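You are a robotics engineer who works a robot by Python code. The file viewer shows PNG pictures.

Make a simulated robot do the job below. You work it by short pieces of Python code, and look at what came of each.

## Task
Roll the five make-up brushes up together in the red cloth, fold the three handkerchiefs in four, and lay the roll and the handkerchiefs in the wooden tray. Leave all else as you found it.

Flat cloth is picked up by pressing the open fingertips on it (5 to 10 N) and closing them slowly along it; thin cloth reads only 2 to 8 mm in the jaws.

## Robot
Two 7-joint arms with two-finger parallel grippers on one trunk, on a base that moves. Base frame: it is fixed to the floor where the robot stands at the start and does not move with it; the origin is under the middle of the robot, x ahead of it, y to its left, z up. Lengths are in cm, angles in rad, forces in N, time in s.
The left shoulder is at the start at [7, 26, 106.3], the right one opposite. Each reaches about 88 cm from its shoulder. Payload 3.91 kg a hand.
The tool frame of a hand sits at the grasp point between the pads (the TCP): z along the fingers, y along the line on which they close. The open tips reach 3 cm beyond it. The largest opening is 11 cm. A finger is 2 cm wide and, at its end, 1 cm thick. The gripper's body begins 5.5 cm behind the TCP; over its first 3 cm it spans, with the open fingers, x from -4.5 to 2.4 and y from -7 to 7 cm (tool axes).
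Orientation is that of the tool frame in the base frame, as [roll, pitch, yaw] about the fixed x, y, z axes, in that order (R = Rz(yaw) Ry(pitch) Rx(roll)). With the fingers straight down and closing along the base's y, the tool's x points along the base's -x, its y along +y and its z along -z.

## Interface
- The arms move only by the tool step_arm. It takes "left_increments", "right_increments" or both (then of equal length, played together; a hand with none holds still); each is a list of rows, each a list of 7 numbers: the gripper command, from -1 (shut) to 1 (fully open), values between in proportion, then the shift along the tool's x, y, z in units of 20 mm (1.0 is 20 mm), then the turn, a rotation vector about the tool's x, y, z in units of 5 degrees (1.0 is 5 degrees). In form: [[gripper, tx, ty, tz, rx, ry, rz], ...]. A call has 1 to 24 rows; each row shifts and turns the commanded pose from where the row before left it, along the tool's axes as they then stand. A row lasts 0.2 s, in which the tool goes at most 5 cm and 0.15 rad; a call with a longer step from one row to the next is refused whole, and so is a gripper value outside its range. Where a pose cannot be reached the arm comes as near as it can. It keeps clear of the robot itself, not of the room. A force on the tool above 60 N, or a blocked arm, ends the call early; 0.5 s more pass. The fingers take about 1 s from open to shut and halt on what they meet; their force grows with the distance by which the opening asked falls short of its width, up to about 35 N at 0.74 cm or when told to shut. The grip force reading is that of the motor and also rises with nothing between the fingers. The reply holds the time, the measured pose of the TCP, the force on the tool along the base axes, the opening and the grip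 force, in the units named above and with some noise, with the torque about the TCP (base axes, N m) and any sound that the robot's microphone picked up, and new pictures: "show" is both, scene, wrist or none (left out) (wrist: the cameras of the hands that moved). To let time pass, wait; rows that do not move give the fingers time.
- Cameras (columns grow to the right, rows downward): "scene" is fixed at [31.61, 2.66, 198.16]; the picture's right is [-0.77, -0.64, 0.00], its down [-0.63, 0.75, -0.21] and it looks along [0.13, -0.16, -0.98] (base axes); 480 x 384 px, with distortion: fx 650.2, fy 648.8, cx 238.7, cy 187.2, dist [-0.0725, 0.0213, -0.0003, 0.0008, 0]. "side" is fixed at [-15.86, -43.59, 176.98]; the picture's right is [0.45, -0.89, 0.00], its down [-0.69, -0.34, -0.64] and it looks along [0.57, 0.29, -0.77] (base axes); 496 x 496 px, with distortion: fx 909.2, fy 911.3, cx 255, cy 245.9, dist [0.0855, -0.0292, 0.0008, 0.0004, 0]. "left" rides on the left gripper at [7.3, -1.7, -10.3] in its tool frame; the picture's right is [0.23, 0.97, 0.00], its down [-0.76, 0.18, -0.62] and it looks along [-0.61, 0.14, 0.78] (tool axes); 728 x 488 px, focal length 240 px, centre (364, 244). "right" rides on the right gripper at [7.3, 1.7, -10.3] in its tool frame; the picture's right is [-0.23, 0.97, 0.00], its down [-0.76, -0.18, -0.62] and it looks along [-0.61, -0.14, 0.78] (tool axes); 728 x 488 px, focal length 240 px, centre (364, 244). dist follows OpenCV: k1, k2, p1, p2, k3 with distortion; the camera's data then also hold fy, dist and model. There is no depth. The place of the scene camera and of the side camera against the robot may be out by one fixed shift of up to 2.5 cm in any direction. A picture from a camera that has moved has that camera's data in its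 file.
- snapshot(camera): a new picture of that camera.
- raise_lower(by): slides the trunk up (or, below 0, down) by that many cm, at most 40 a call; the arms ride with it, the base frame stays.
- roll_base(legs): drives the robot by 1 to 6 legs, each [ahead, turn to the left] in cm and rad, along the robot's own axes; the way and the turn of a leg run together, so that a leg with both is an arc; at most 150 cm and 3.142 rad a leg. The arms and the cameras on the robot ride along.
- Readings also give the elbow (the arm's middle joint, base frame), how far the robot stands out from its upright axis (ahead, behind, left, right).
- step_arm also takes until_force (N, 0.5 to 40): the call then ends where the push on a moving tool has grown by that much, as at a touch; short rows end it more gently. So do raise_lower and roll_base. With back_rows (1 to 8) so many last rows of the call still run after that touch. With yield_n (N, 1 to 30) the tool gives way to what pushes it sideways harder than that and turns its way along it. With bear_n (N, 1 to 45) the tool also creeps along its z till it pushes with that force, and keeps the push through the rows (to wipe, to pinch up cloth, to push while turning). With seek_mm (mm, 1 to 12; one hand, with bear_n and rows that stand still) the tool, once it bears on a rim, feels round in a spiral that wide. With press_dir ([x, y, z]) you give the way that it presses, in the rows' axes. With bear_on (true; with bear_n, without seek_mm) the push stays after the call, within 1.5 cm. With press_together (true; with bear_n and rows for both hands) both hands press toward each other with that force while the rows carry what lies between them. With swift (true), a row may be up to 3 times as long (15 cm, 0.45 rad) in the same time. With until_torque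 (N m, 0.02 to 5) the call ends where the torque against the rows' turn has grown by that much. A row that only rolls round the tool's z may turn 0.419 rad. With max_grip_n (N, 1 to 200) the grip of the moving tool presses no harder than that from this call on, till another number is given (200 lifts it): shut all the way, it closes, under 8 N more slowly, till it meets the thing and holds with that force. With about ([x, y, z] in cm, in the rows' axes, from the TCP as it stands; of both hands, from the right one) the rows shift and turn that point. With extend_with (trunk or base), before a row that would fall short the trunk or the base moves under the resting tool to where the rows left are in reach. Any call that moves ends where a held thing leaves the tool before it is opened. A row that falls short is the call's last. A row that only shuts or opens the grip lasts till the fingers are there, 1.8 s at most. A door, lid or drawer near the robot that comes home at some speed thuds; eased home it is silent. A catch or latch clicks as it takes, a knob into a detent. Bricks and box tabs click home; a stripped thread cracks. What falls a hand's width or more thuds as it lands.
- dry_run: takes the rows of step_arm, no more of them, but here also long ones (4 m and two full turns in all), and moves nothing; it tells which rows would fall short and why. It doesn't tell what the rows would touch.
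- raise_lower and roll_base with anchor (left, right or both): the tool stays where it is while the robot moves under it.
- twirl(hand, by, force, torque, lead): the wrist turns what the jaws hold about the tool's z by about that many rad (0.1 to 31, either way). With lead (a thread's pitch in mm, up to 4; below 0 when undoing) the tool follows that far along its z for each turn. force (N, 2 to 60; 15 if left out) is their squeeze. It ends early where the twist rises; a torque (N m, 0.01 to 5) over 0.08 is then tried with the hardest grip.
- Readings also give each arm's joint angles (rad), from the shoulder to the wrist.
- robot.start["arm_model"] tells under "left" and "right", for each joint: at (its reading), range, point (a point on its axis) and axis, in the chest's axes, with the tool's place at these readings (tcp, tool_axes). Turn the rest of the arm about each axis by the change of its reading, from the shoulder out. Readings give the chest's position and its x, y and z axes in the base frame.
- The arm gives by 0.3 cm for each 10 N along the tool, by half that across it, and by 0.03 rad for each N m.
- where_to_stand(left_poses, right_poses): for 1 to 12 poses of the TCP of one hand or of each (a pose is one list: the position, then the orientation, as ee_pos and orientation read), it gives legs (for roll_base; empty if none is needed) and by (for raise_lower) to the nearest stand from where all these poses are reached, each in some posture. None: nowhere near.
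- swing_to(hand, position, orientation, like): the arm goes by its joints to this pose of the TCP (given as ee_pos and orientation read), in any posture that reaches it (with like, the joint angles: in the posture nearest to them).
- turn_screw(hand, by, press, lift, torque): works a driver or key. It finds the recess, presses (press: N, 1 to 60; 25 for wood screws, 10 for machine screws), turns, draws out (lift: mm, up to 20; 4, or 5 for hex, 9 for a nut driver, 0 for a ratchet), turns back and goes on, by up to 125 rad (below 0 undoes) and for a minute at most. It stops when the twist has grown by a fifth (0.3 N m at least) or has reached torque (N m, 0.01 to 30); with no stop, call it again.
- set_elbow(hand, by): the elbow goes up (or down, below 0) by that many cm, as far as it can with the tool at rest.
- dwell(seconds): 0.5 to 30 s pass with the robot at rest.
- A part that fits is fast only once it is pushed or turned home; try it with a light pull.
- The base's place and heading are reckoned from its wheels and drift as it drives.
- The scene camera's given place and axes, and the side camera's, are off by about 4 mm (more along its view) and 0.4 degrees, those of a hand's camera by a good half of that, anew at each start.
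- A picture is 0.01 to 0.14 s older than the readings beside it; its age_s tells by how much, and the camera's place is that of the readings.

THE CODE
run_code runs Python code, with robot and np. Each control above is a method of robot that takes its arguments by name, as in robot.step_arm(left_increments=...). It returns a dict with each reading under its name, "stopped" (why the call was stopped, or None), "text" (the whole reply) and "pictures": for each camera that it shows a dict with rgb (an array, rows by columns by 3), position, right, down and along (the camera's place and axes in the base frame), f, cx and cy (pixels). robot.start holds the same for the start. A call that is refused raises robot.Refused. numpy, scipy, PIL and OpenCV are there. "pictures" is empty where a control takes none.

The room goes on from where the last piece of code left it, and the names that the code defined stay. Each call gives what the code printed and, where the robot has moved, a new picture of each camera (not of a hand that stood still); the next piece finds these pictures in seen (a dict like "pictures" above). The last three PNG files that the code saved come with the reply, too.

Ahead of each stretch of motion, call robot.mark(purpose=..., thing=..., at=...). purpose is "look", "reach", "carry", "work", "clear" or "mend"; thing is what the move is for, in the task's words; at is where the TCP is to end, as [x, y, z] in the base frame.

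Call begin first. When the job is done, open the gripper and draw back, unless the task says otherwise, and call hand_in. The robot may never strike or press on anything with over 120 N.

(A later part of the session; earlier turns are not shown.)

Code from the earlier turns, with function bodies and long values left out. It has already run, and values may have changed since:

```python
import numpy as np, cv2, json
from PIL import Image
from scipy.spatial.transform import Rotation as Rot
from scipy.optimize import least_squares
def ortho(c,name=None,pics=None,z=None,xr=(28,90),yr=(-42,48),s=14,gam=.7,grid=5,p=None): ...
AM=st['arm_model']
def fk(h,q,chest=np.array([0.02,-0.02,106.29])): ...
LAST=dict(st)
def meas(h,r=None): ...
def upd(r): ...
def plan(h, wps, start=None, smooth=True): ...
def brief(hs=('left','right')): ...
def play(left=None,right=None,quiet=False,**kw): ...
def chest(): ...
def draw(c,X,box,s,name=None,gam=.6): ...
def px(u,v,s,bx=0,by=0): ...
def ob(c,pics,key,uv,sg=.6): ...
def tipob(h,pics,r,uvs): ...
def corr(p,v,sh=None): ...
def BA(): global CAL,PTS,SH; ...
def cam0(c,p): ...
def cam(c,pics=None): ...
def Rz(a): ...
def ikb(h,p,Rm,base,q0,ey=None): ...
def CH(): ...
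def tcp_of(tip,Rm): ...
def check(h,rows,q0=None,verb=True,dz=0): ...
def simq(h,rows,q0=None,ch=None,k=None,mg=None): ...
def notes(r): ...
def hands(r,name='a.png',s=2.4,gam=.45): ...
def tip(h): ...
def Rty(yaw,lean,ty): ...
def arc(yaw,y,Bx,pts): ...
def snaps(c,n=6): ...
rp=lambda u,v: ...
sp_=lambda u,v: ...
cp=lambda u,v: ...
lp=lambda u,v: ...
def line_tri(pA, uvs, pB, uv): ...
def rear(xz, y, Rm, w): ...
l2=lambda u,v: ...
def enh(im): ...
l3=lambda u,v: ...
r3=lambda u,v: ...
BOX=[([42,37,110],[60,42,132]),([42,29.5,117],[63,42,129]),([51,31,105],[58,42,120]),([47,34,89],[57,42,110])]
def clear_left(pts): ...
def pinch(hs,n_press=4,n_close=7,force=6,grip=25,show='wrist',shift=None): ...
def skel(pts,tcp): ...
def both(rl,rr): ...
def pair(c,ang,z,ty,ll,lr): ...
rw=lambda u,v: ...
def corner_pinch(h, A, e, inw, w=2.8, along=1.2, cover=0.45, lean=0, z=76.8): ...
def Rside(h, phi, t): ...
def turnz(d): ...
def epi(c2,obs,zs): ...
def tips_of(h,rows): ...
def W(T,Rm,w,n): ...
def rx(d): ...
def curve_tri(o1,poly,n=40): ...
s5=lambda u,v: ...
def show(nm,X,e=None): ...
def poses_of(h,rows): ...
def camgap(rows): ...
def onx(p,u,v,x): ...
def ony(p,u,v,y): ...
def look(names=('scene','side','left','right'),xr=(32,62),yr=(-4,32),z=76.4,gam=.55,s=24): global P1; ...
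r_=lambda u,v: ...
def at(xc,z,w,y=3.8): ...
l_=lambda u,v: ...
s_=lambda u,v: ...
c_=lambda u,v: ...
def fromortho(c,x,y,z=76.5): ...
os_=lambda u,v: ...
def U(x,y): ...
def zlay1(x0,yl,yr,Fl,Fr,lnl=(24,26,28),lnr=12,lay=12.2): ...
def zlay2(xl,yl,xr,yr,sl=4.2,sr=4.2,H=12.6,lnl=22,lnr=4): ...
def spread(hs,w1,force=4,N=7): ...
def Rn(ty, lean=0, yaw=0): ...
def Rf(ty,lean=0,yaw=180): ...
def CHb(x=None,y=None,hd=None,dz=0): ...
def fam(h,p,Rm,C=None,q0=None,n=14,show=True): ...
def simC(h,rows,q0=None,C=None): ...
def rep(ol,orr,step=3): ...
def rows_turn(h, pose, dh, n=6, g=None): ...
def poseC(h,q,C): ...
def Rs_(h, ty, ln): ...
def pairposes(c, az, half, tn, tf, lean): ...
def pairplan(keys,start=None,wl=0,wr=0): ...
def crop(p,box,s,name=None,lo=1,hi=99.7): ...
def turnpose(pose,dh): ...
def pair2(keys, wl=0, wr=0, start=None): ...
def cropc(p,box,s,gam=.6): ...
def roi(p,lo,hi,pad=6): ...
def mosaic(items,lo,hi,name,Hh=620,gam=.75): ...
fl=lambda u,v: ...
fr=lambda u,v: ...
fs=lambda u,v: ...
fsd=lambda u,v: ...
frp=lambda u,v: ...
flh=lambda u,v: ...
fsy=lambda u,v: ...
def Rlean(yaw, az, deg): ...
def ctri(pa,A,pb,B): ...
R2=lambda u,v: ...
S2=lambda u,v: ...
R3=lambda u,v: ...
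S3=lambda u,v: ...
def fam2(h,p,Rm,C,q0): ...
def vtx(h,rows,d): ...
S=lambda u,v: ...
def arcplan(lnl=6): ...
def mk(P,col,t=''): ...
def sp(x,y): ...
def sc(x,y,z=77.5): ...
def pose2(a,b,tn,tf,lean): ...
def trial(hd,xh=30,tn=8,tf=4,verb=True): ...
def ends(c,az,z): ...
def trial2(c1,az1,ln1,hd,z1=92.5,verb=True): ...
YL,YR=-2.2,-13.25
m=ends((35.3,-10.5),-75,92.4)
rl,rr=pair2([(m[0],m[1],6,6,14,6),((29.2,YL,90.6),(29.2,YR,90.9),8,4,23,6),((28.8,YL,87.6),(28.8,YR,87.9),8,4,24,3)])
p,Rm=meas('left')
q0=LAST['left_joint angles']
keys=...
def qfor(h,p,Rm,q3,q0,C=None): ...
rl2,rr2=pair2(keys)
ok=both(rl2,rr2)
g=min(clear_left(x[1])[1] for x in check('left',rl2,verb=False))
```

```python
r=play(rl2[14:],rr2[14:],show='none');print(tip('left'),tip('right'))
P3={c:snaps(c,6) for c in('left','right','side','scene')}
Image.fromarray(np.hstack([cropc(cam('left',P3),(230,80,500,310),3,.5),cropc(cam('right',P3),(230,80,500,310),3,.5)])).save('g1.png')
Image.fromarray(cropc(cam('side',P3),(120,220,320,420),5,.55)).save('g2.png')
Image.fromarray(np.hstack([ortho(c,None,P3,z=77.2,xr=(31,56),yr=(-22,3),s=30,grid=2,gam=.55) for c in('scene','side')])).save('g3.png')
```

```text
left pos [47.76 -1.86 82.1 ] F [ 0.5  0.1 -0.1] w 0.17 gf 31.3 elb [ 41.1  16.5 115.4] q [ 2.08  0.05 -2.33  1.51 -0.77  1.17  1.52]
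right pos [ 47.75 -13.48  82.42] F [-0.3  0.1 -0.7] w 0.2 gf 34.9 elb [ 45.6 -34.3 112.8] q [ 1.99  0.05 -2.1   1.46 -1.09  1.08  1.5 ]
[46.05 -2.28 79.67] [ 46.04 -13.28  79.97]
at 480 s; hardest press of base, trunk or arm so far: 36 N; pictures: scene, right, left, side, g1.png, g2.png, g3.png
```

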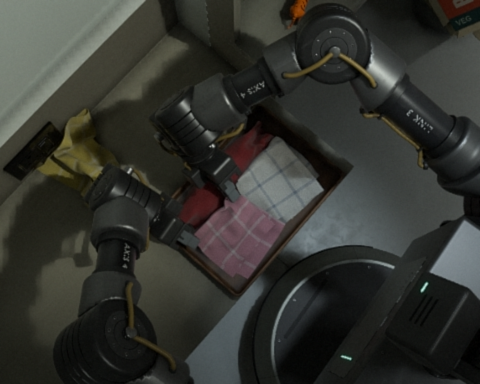

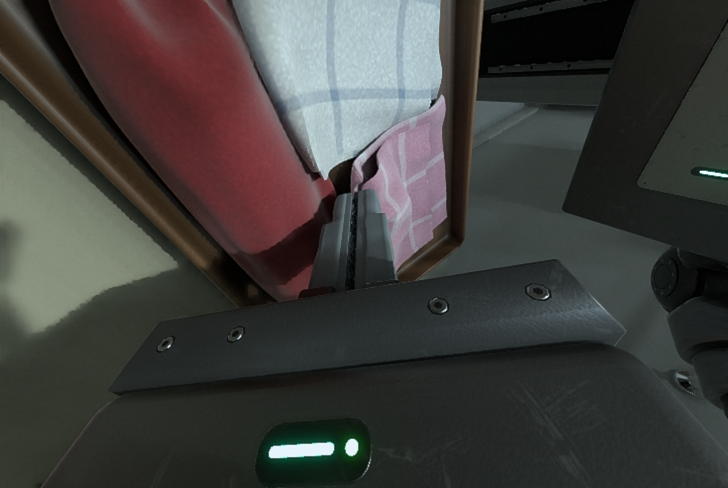

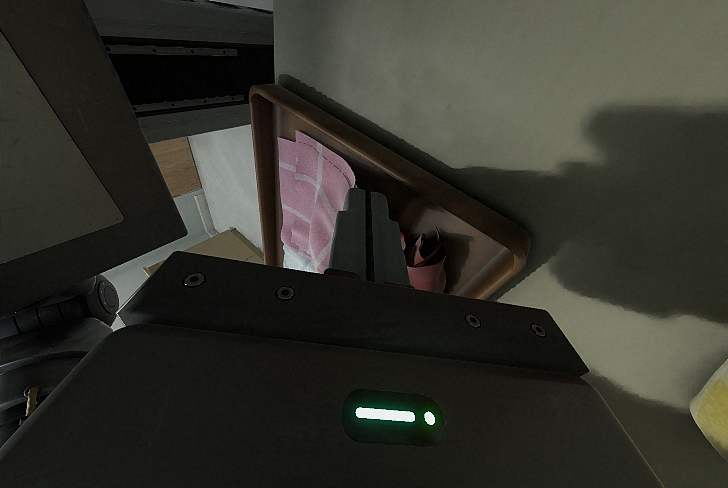

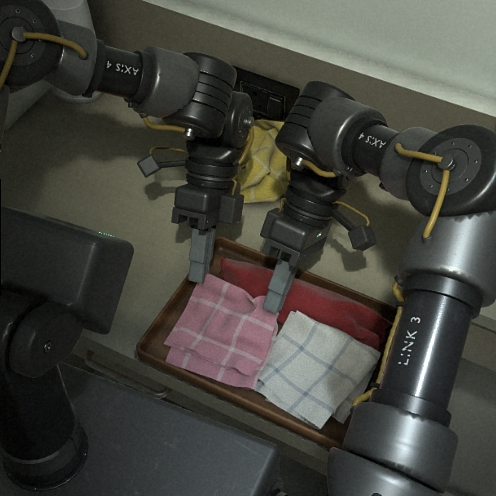

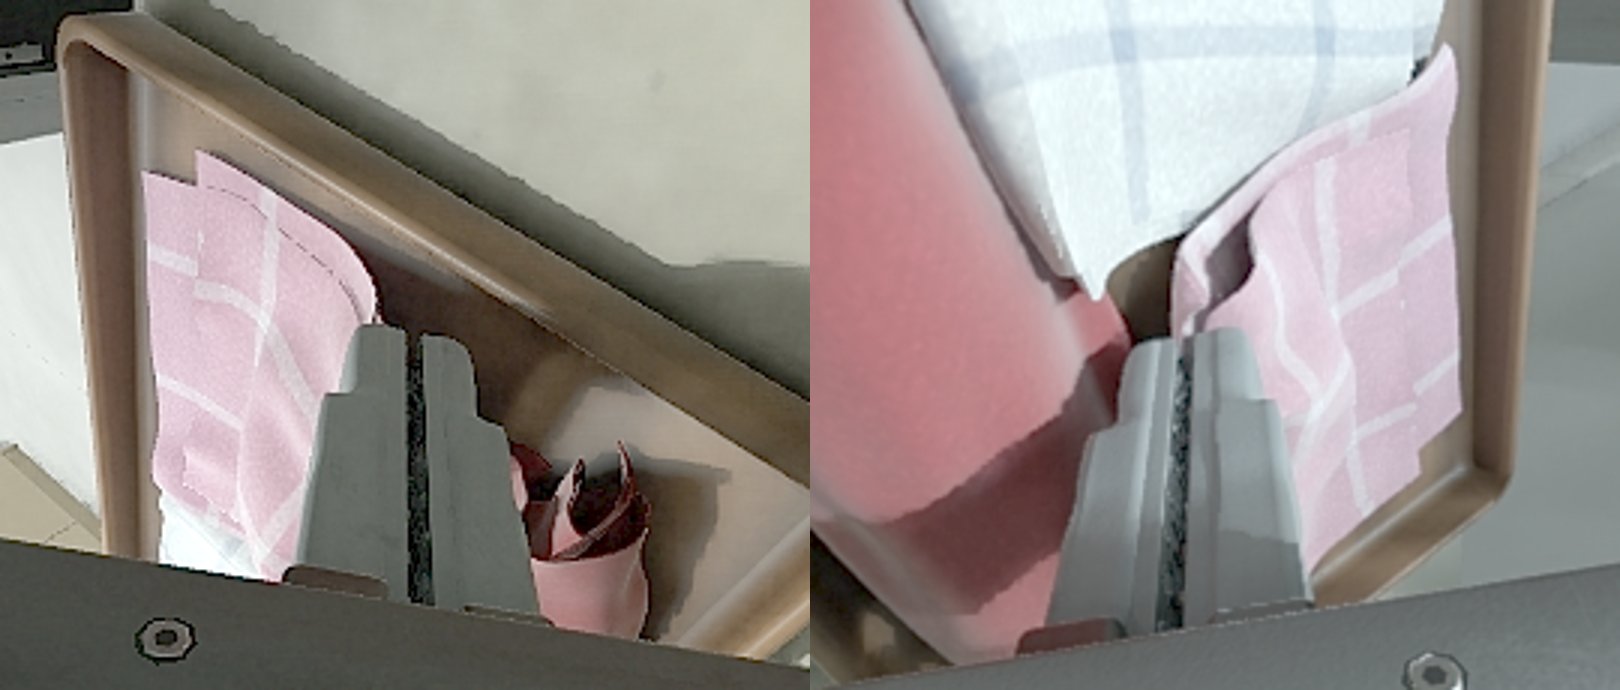

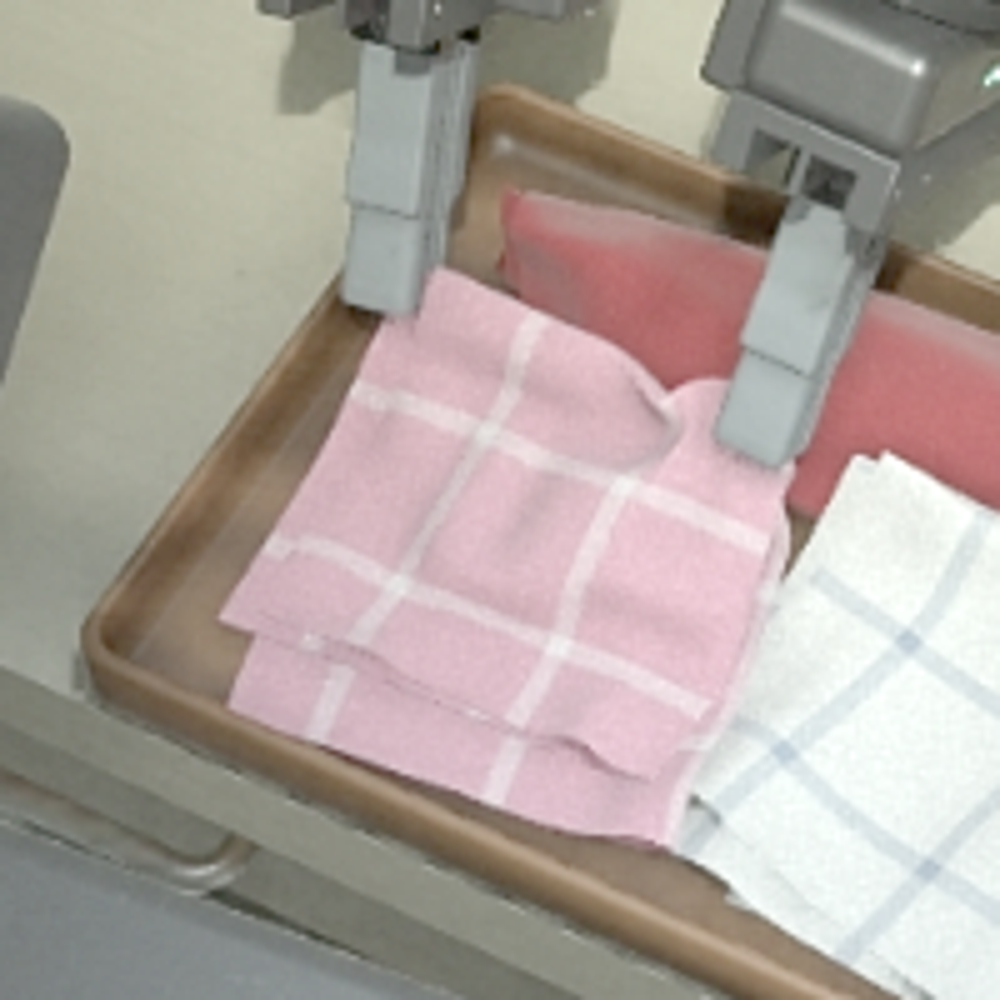

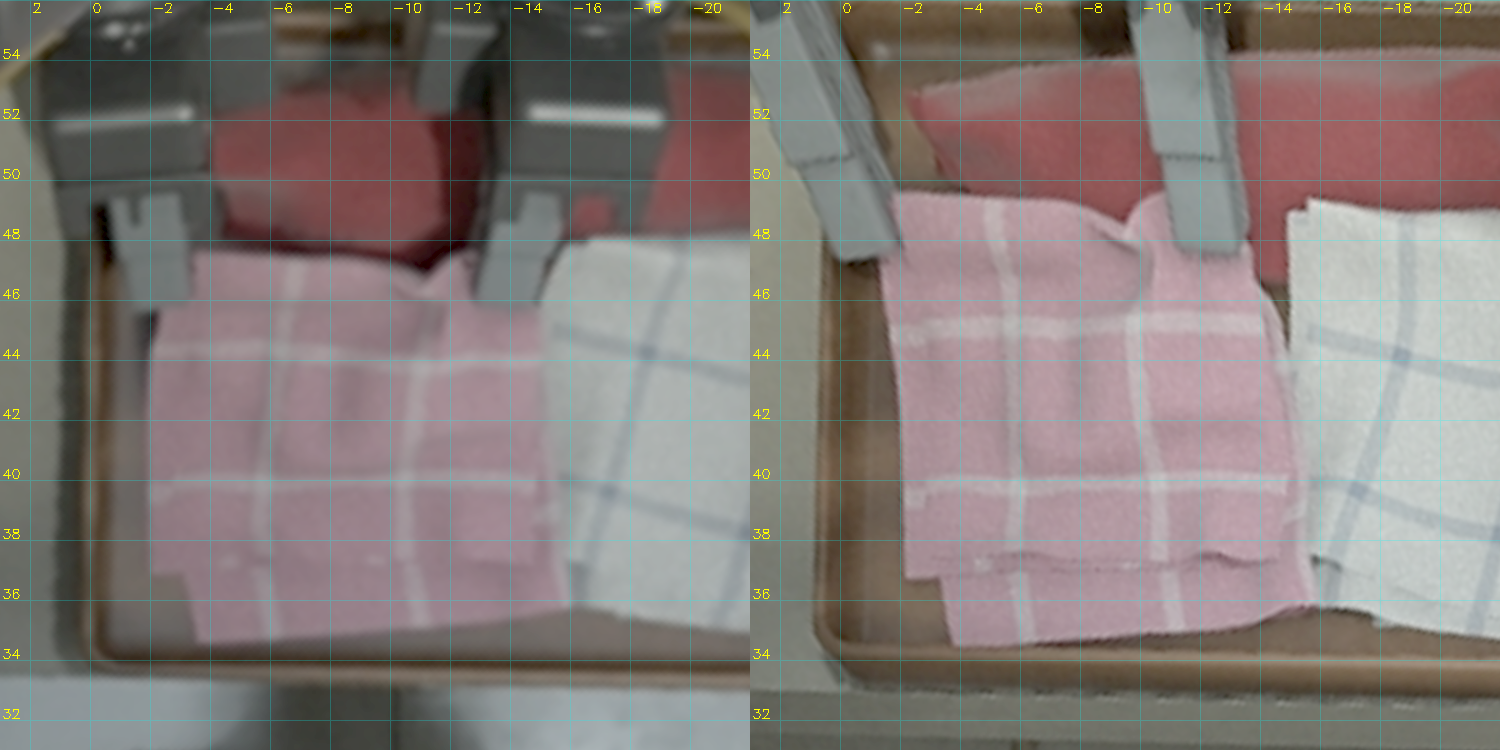

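```python
def release(h,dT,w=1.8,back=6.5):
    p,Rm=meas(h);T=tip(h)+dT;yv=Rm[:,1]*(-np.sign(Rm[0,1]))  # toward the trailing (-x) finger
    T1=T+yv*(w-0.2)/2
    return plan(h,[W(T,Rm,0,2),W(T1,Rm,w,4),W(T1-Rm[:,2]*3+[0.5,0,0],Rm,w,4),W(T1-Rm[:,2]*back+[0.5,0,0.5],Rm,w+.4,3)])
rl=release('left',np.array([0.55,0,-0.45]));rr=release('right',np.array([0.4,0,-0.15]))
if both(rl,rr):
    robot.mark(purpose='clear',thing='pink handkerchief',at=[51.5,-13.5,88.5])
    r=play(rl,rr,show='none');print(tip('left'),tip('right'))
    P3={c:snaps(c,8) for c in('left','right','side','scene')}
    Image.fromarray(np.hstack([cropc(cam('left',P3),(230,80,500,310),3,.5),cropc(cam('right',P3),(230,80,500,310),3,.5)])).save('g1.png')
    Image.fromarray(cropc(cam('side',P3),(120,220,420,460),4,.55)).save('g2.png')
    Image.fromarray(np.hstack([ortho(c,None,P3,z=77.2,xr=(31,56),yr=(-31,3),s=24,grid=2,gam=.55) for c in('scene','side')])).save('g3.png')
```

```text
left: end elbow [ 40.27  12.35 117.04] q [ 2.14 -0.07 -2.43  1.24 -1.01  1.42  1.2 ] err 0.00 elbow ymax/xmax 17.0/41.6 gaps wall/dryer [17.95  6.52]
right: end elbow [ 42.96 -29.89 116.9 ] q [ 2.13 -0.08 -2.34  1.24 -1.11  1.39  1.29] err 0.00 elbow ymax/xmax -29.9/45.6
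arm-arm min 12.2 end 12.2
dry: every row is in reach
left pos [51.85 -0.93 87.91] F [-0.1  0.3  0.1] w 2.15 gf 0.0 elb [ 39.8  13.1 117.9] q [ 2.16 -0.05 -2.48  1.3  -0.77  1.43  1.39]
right pos [ 51.78 -13.87  88.48] F [ 0.   0.  -0.9] w 2.18 gf 0.2 elb [ 42.9 -29.9 116.9] q [ 2.13 -0.08 -2.34  1.24 -1.1   1.39  1.29]
[50.14 -1.36 85.48] [ 50.06 -13.67  86.03]
at 484 s; hardest press of base, trunk or arm so far: 36 N; pictures: scene, right, left, side, g1.png, g2.png, g3.png
```

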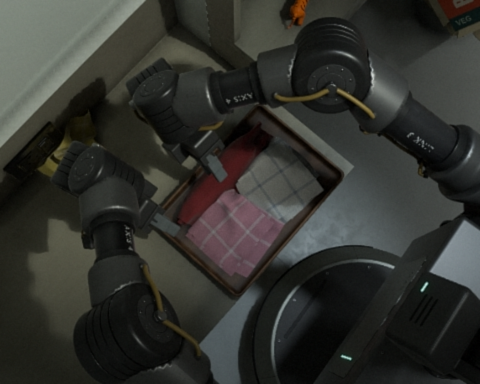

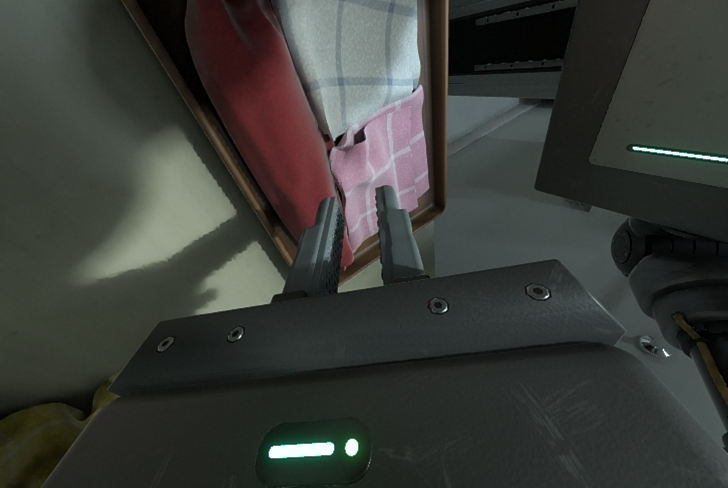

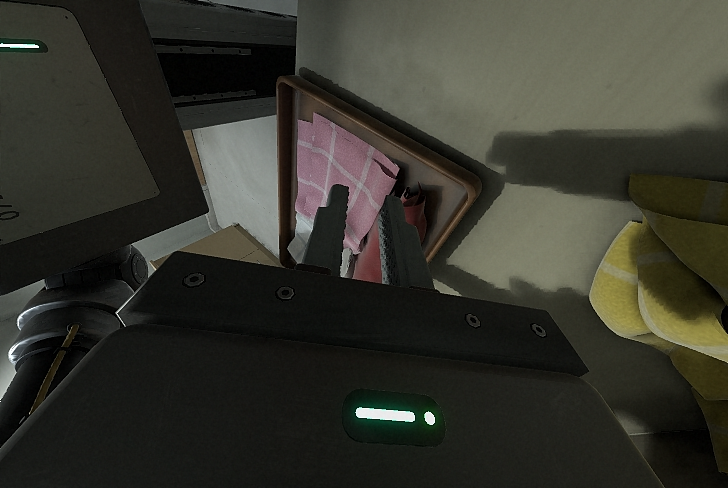

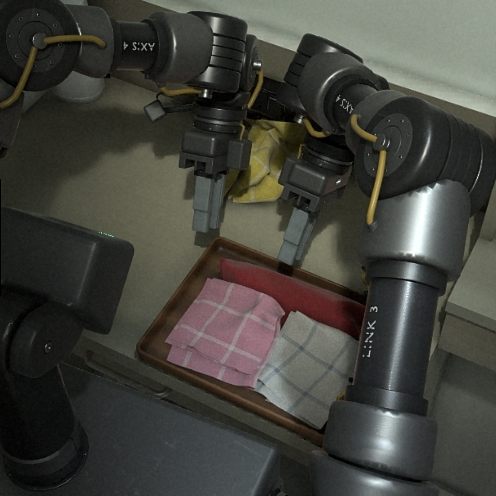

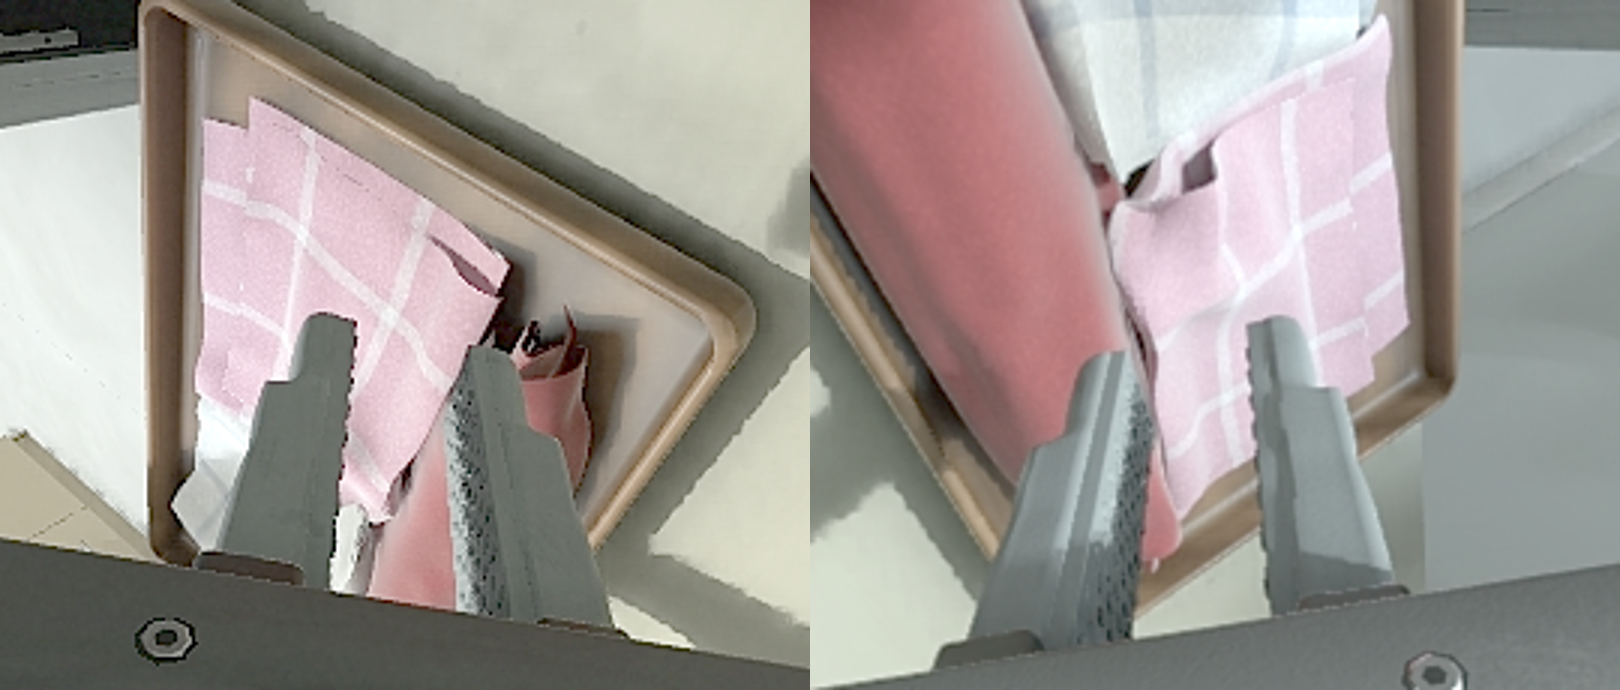

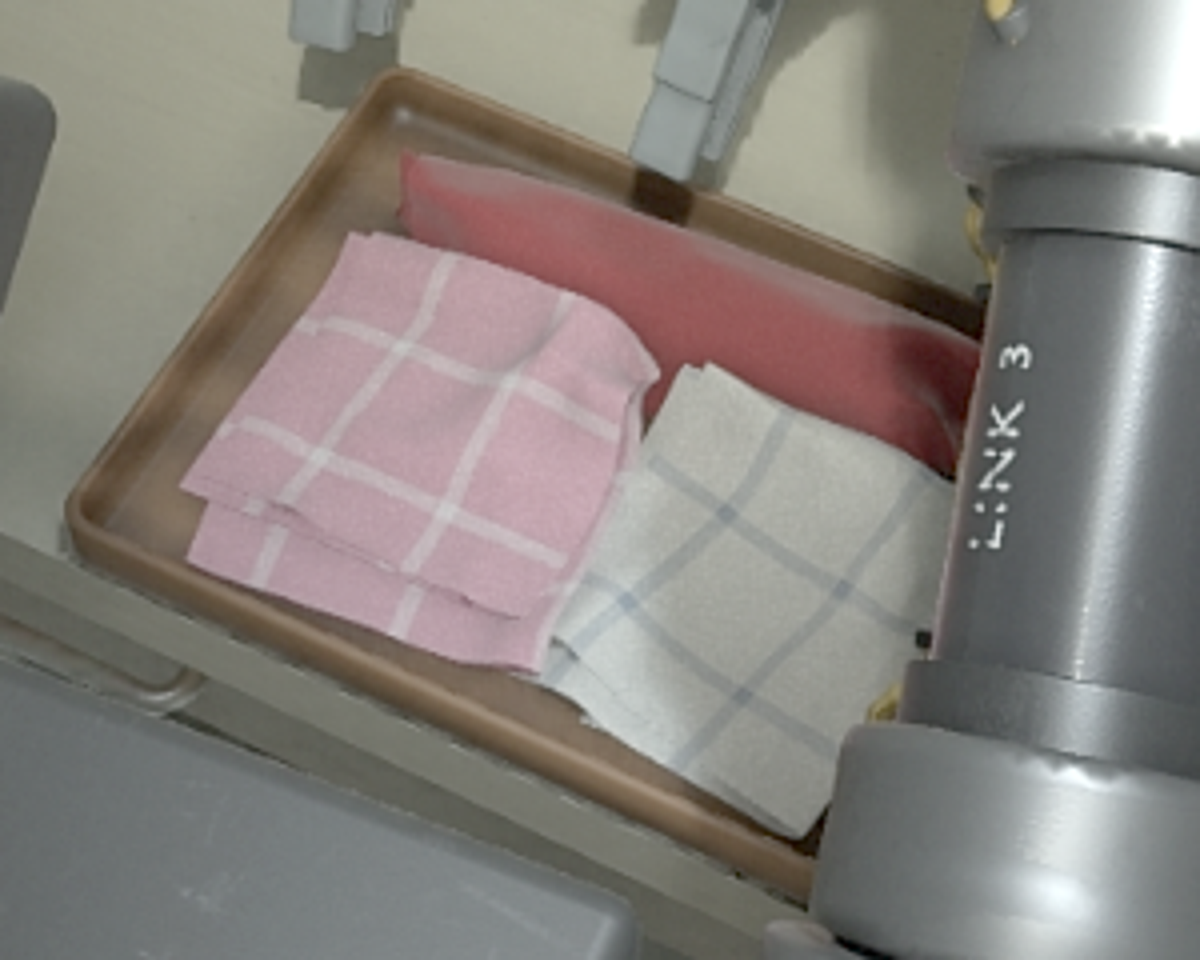

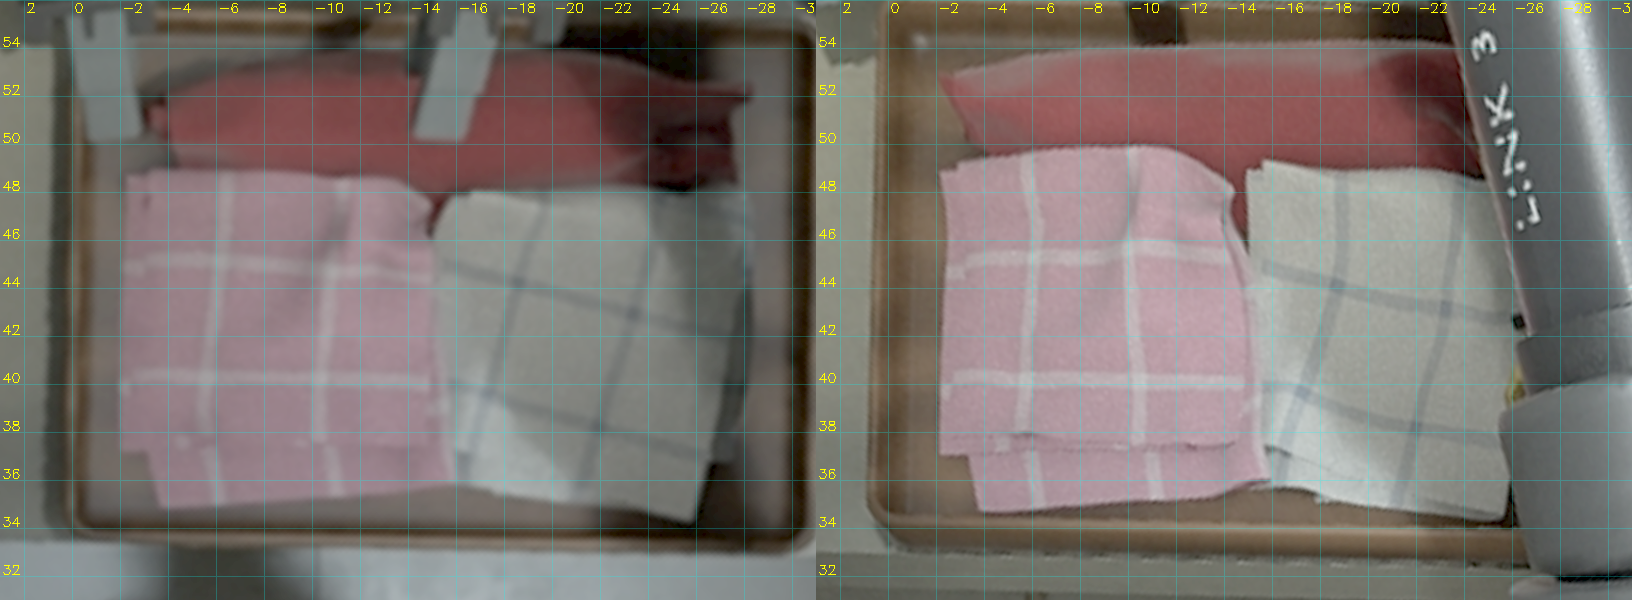

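```python
print(BOX)
PY0={c:snaps(c,12) for c in('left','right','side','scene')}
Image.fromarray(cropc(cam('left',PY0),(560,150,728,480),3,.5)).save('g1.png')
Image.fromarray(cropc(cam('side',PY0),(205,105,325,215),9,.55)).save('g2.png')
```

```text
[([42, 37, 110], [60, 42, 132]), ([42, 29.5, 117], [63, 42, 129]), ([51, 31, 105], [58, 42, 120]), ([47, 34, 89], [57, 42, 110])]
at 484 s; hardest press of base, trunk or arm so far: 36 N; pictures: g1.png, g2.png
```

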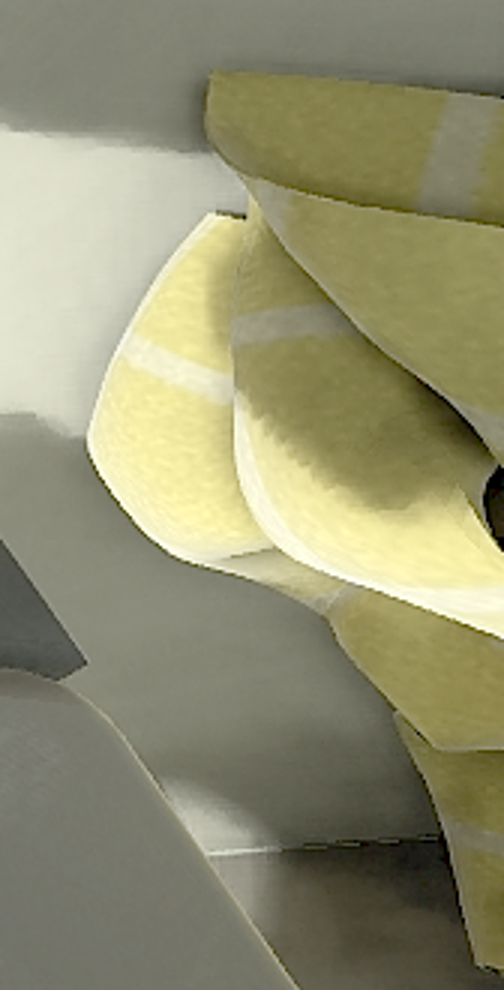

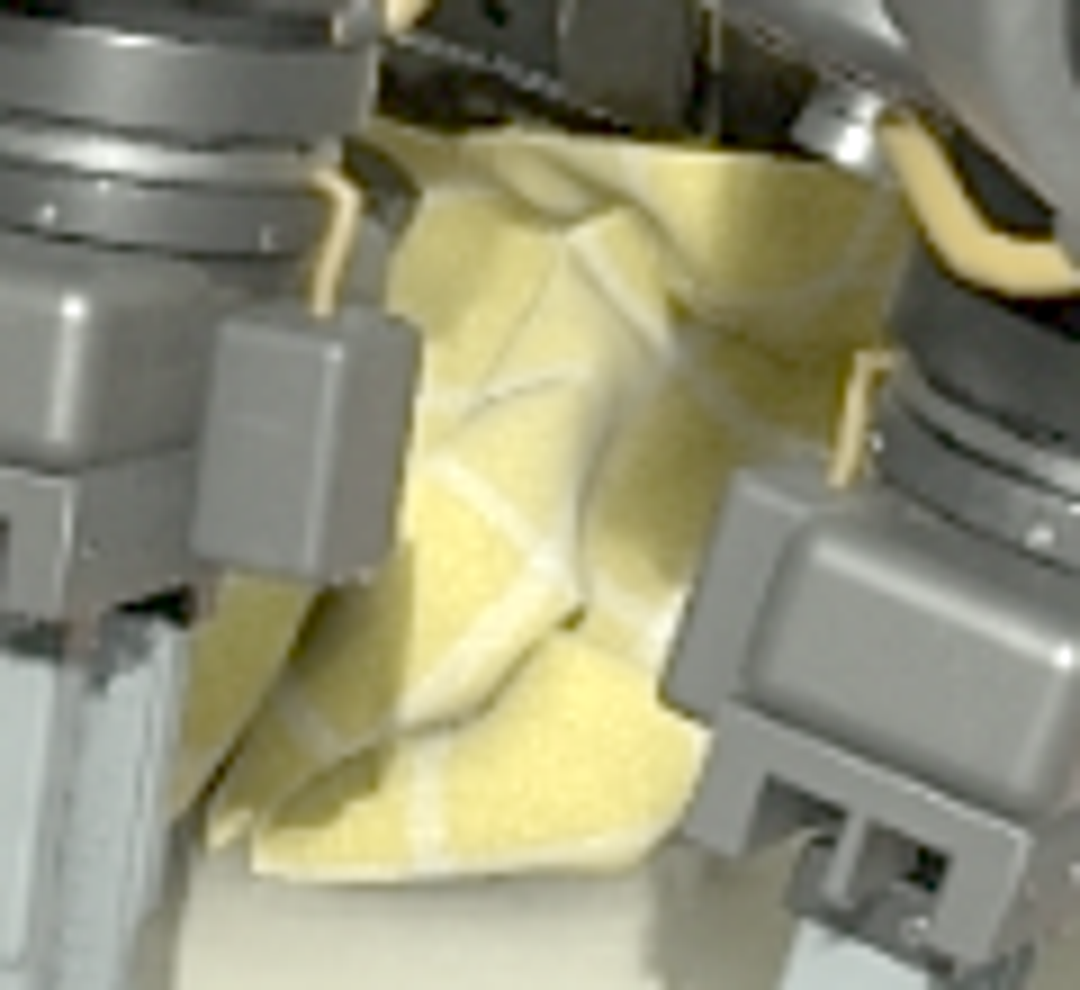

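```python
for yaw,az,ln in((-90,180,0),(-60,180,8),(-30,180,8),(-10,180,15),(-10,180,30)):
    Rm=Rlean(yaw,az,ln)
    rl=plan('left',[W((57,3,87),Rlean((yaw-90)/2,0,12-ln/2),3.0,6),W((62,4,83),Rm,3.0,8),W((63.5,3.8,76.4),Rm,3.0,5)])
    print(yaw,ln,end=' ');o=check('left',rl)
rr=plan('right',[W((52,-18,90),Rty(85,0,5),2.6,7),W((56,-22,90.5),Rside('right',60,42),3.0,10)])
o=check('right',rr)
```

```text
-90 0 left: end elbow [ 42.73  16.46 111.57] q [ 1.96  0.05 -2.21  1.19 -1.12  0.58  1.08] err 0.00 elbow ymax/xmax 16.8/42.7 gaps wall/dryer [18.1   6.49]
-60 8 left: end elbow [ 41.98  19.15 112.93] q [ 2.    0.12 -2.19  1.4  -1.03  0.38  1.75] err 0.00 elbow ymax/xmax 19.8/42.0 gaps wall/dryer [15.15  3.71]
-30 8 left: end elbow [ 42.16  19.47 112.36] q [ 1.98  0.13 -2.15  1.39 -1.07  0.36  2.25] err 0.00 elbow ymax/xmax 20.2/42.2 gaps wall/dryer [14.73  3.24]
-10 15 left: end elbow [ 41.95  21.72 111.91] q [ 1.96  0.2  -2.07  1.53 -1.09  0.15  2.67] err 0.00 elbow ymax/xmax 22.1/42.0 gaps wall/dryer [12.76  1.43]
-10 30 left: end elbow [ 41.6   24.08 111.34] q [ 1.95  0.26 -2.04  1.78 -1.07 -0.24  2.82] err 0.00 elbow ymax/xmax 24.1/41.6 gaps wall/dryer [10.8  -0.17]
right: end elbow [ 36.52 -60.77 113.09] q [ 2.12  0.8  -1.85  2.12 -0.79  0.1   2.04] err 0.00 elbow ymax/xmax -31.2/42.9
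at 484 s; hardest press of base, trunk or arm so far: 36 N; pictures: none, as the robot has not moved
```

```python
rl=plan('left',[W((55.5,2.5,86.5),Rlean(-76,0,16),3.0,6),W((60.5,4.2,82.5),Rlean(-45,180,2),3.2,9)])
rr=plan('right',[W((52,-17.5,89),Rty(85,2,14),2.6,6),W((55,-21,90.5),Rside('right',68,16),3.0,9)])
ok=both(rl,rr);g=min(clear_left(x[1])[1] for x in check('left',rl,verb=False))
if ok and g>2:
    robot.mark(purpose='reach',thing='yellow handkerchief',at=[63.5,3.8,79.4])
    r=play(rl,rr,show='none');print(tip('left'),tip('right'))
    PY1={c:snaps(c,10) for c in('left','right','side','scene')}
    Image.fromarray(cropc(cam('left',PY1),(300,100,620,330),5,.5)).save('g1.png')
    Image.fromarray(cropc(cam('side',PY1),(200,105,330,215),9,.55)).save('g2.png')
```

```text
left: end elbow [ 40.45  19.51 116.16] q [ 2.09  0.14 -2.11  1.39 -1.19  0.55  1.95] err 0.00 elbow ymax/xmax 19.5/40.5 gaps wall/dryer [15.39  3.85]
right: end elbow [ 39.32 -49.69 120.01] q [ 2.25  0.46 -1.93  1.84 -1.07  0.49  1.93] err 0.00 elbow ymax/xmax -31.1/42.9
arm-arm min 13.7 end 28.1
dry: every row is in reach
left pos [60.38  4.2  85.51] F [ 0.5  0.2 -0.3] w 3.04 gf 0.0 elb [ 40.2  19.5 116.8] q [ 2.1   0.14 -2.15  1.41 -1.14  0.56  1.97]
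right pos [ 54.67 -21.75  93.4 ] F [-0.1 -0.2 -0.2] w 2.81 gf 0.1 elb [ 39.  -49.7 120.5] q [ 2.26  0.46 -1.97  1.85 -1.03  0.5   1.93]
[60.5   4.19 82.51] [ 54.97 -20.96  90.52]
at 487 s; hardest press of base, trunk or arm so far: 36 N; pictures: scene, right, left, side, g1.png, g2.png
```

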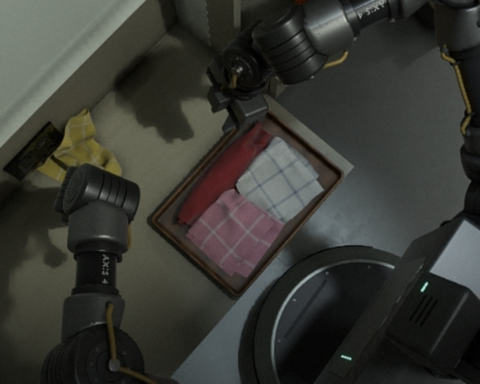

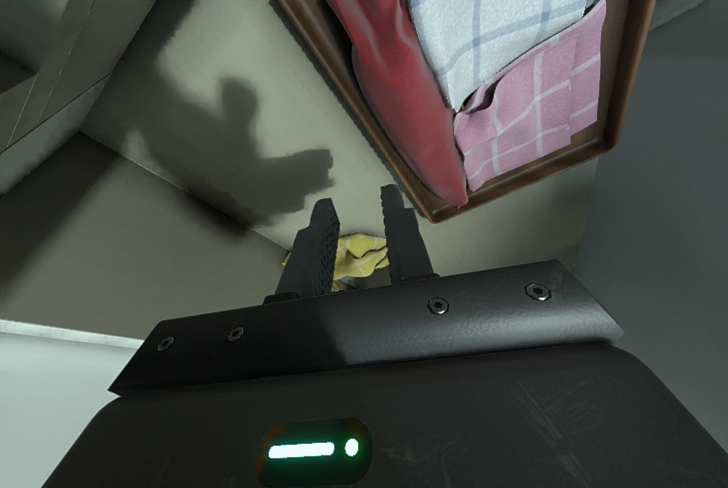

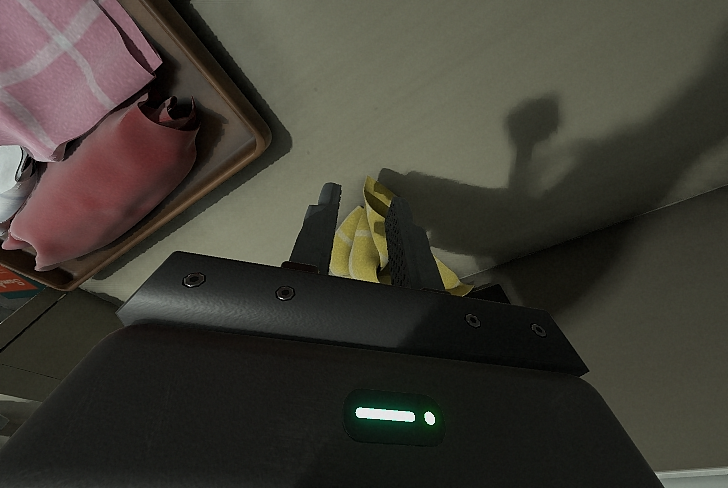

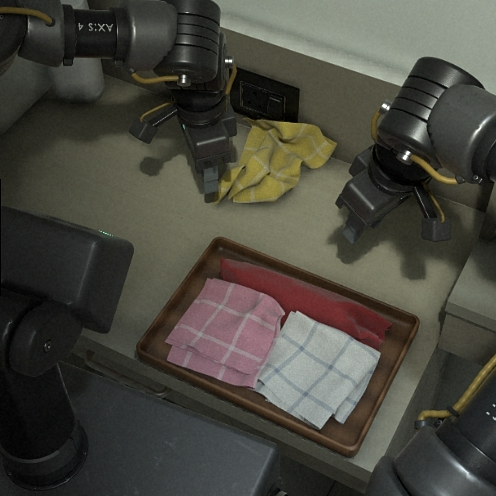

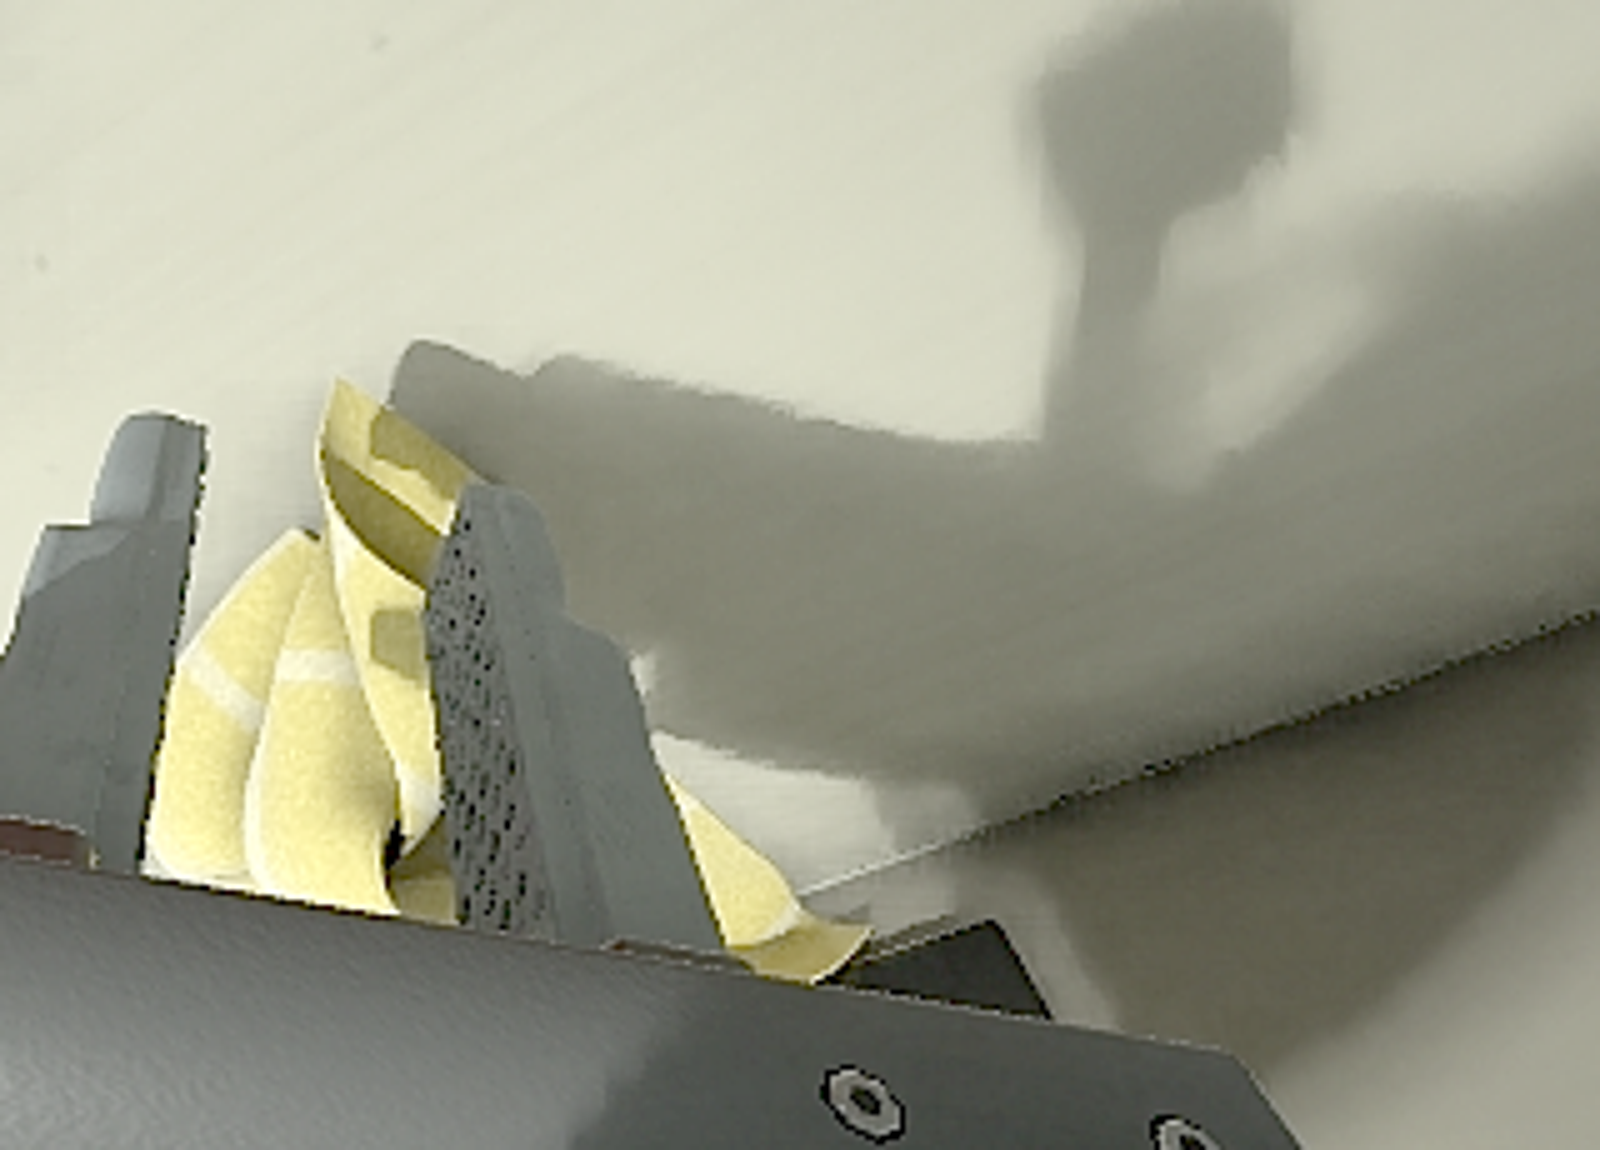

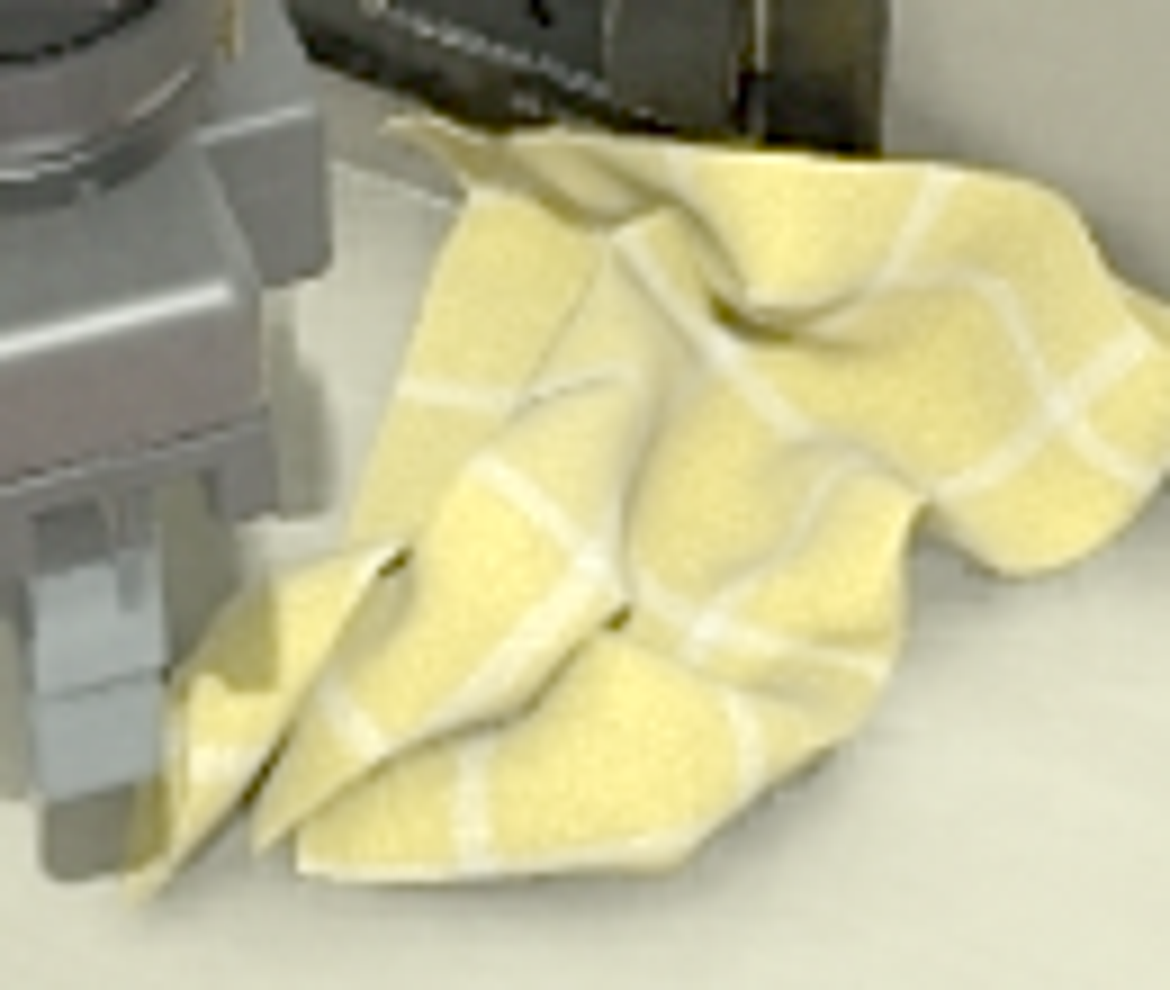

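```python
A=ortho('left',None,PY1,z=76.3,xr=(60,70),yr=(-2,9),s=70,grid=1,gam=.5)
B=ortho('left',None,PY0,z=76.3,xr=(60,70),yr=(-2,9),s=70,grid=1,gam=.5)
Image.fromarray(np.hstack([A,B])).save('g1.png')
A=ortho('side',None,PY1,z=76.3,xr=(60,72),yr=(-2,9),s=60,grid=1,gam=.55)
B=ortho('scene',None,P3,z=76.3,xr=(60,72),yr=(-2,9),s=60,grid=1,gam=.5) if False else ortho('scene',None,robot.start['pictures'],z=76.3,xr=(60,72),yr=(-2,9),s=60,grid=1,gam=.5)
Image.fromarray(np.hstack([A,B])).save('g2.png')
Image.fromarray(np.hstack([cropc(cam('left',PY1),(345,165,405,240),12,.5),cropc(cam('left',PY0),(615,160,690,235),12,.5)])).save('g3.png')
```

```text
at 487 s; hardest press of base, trunk or arm so far: 36 N; pictures: g1.png, g2.png, g3.png
```

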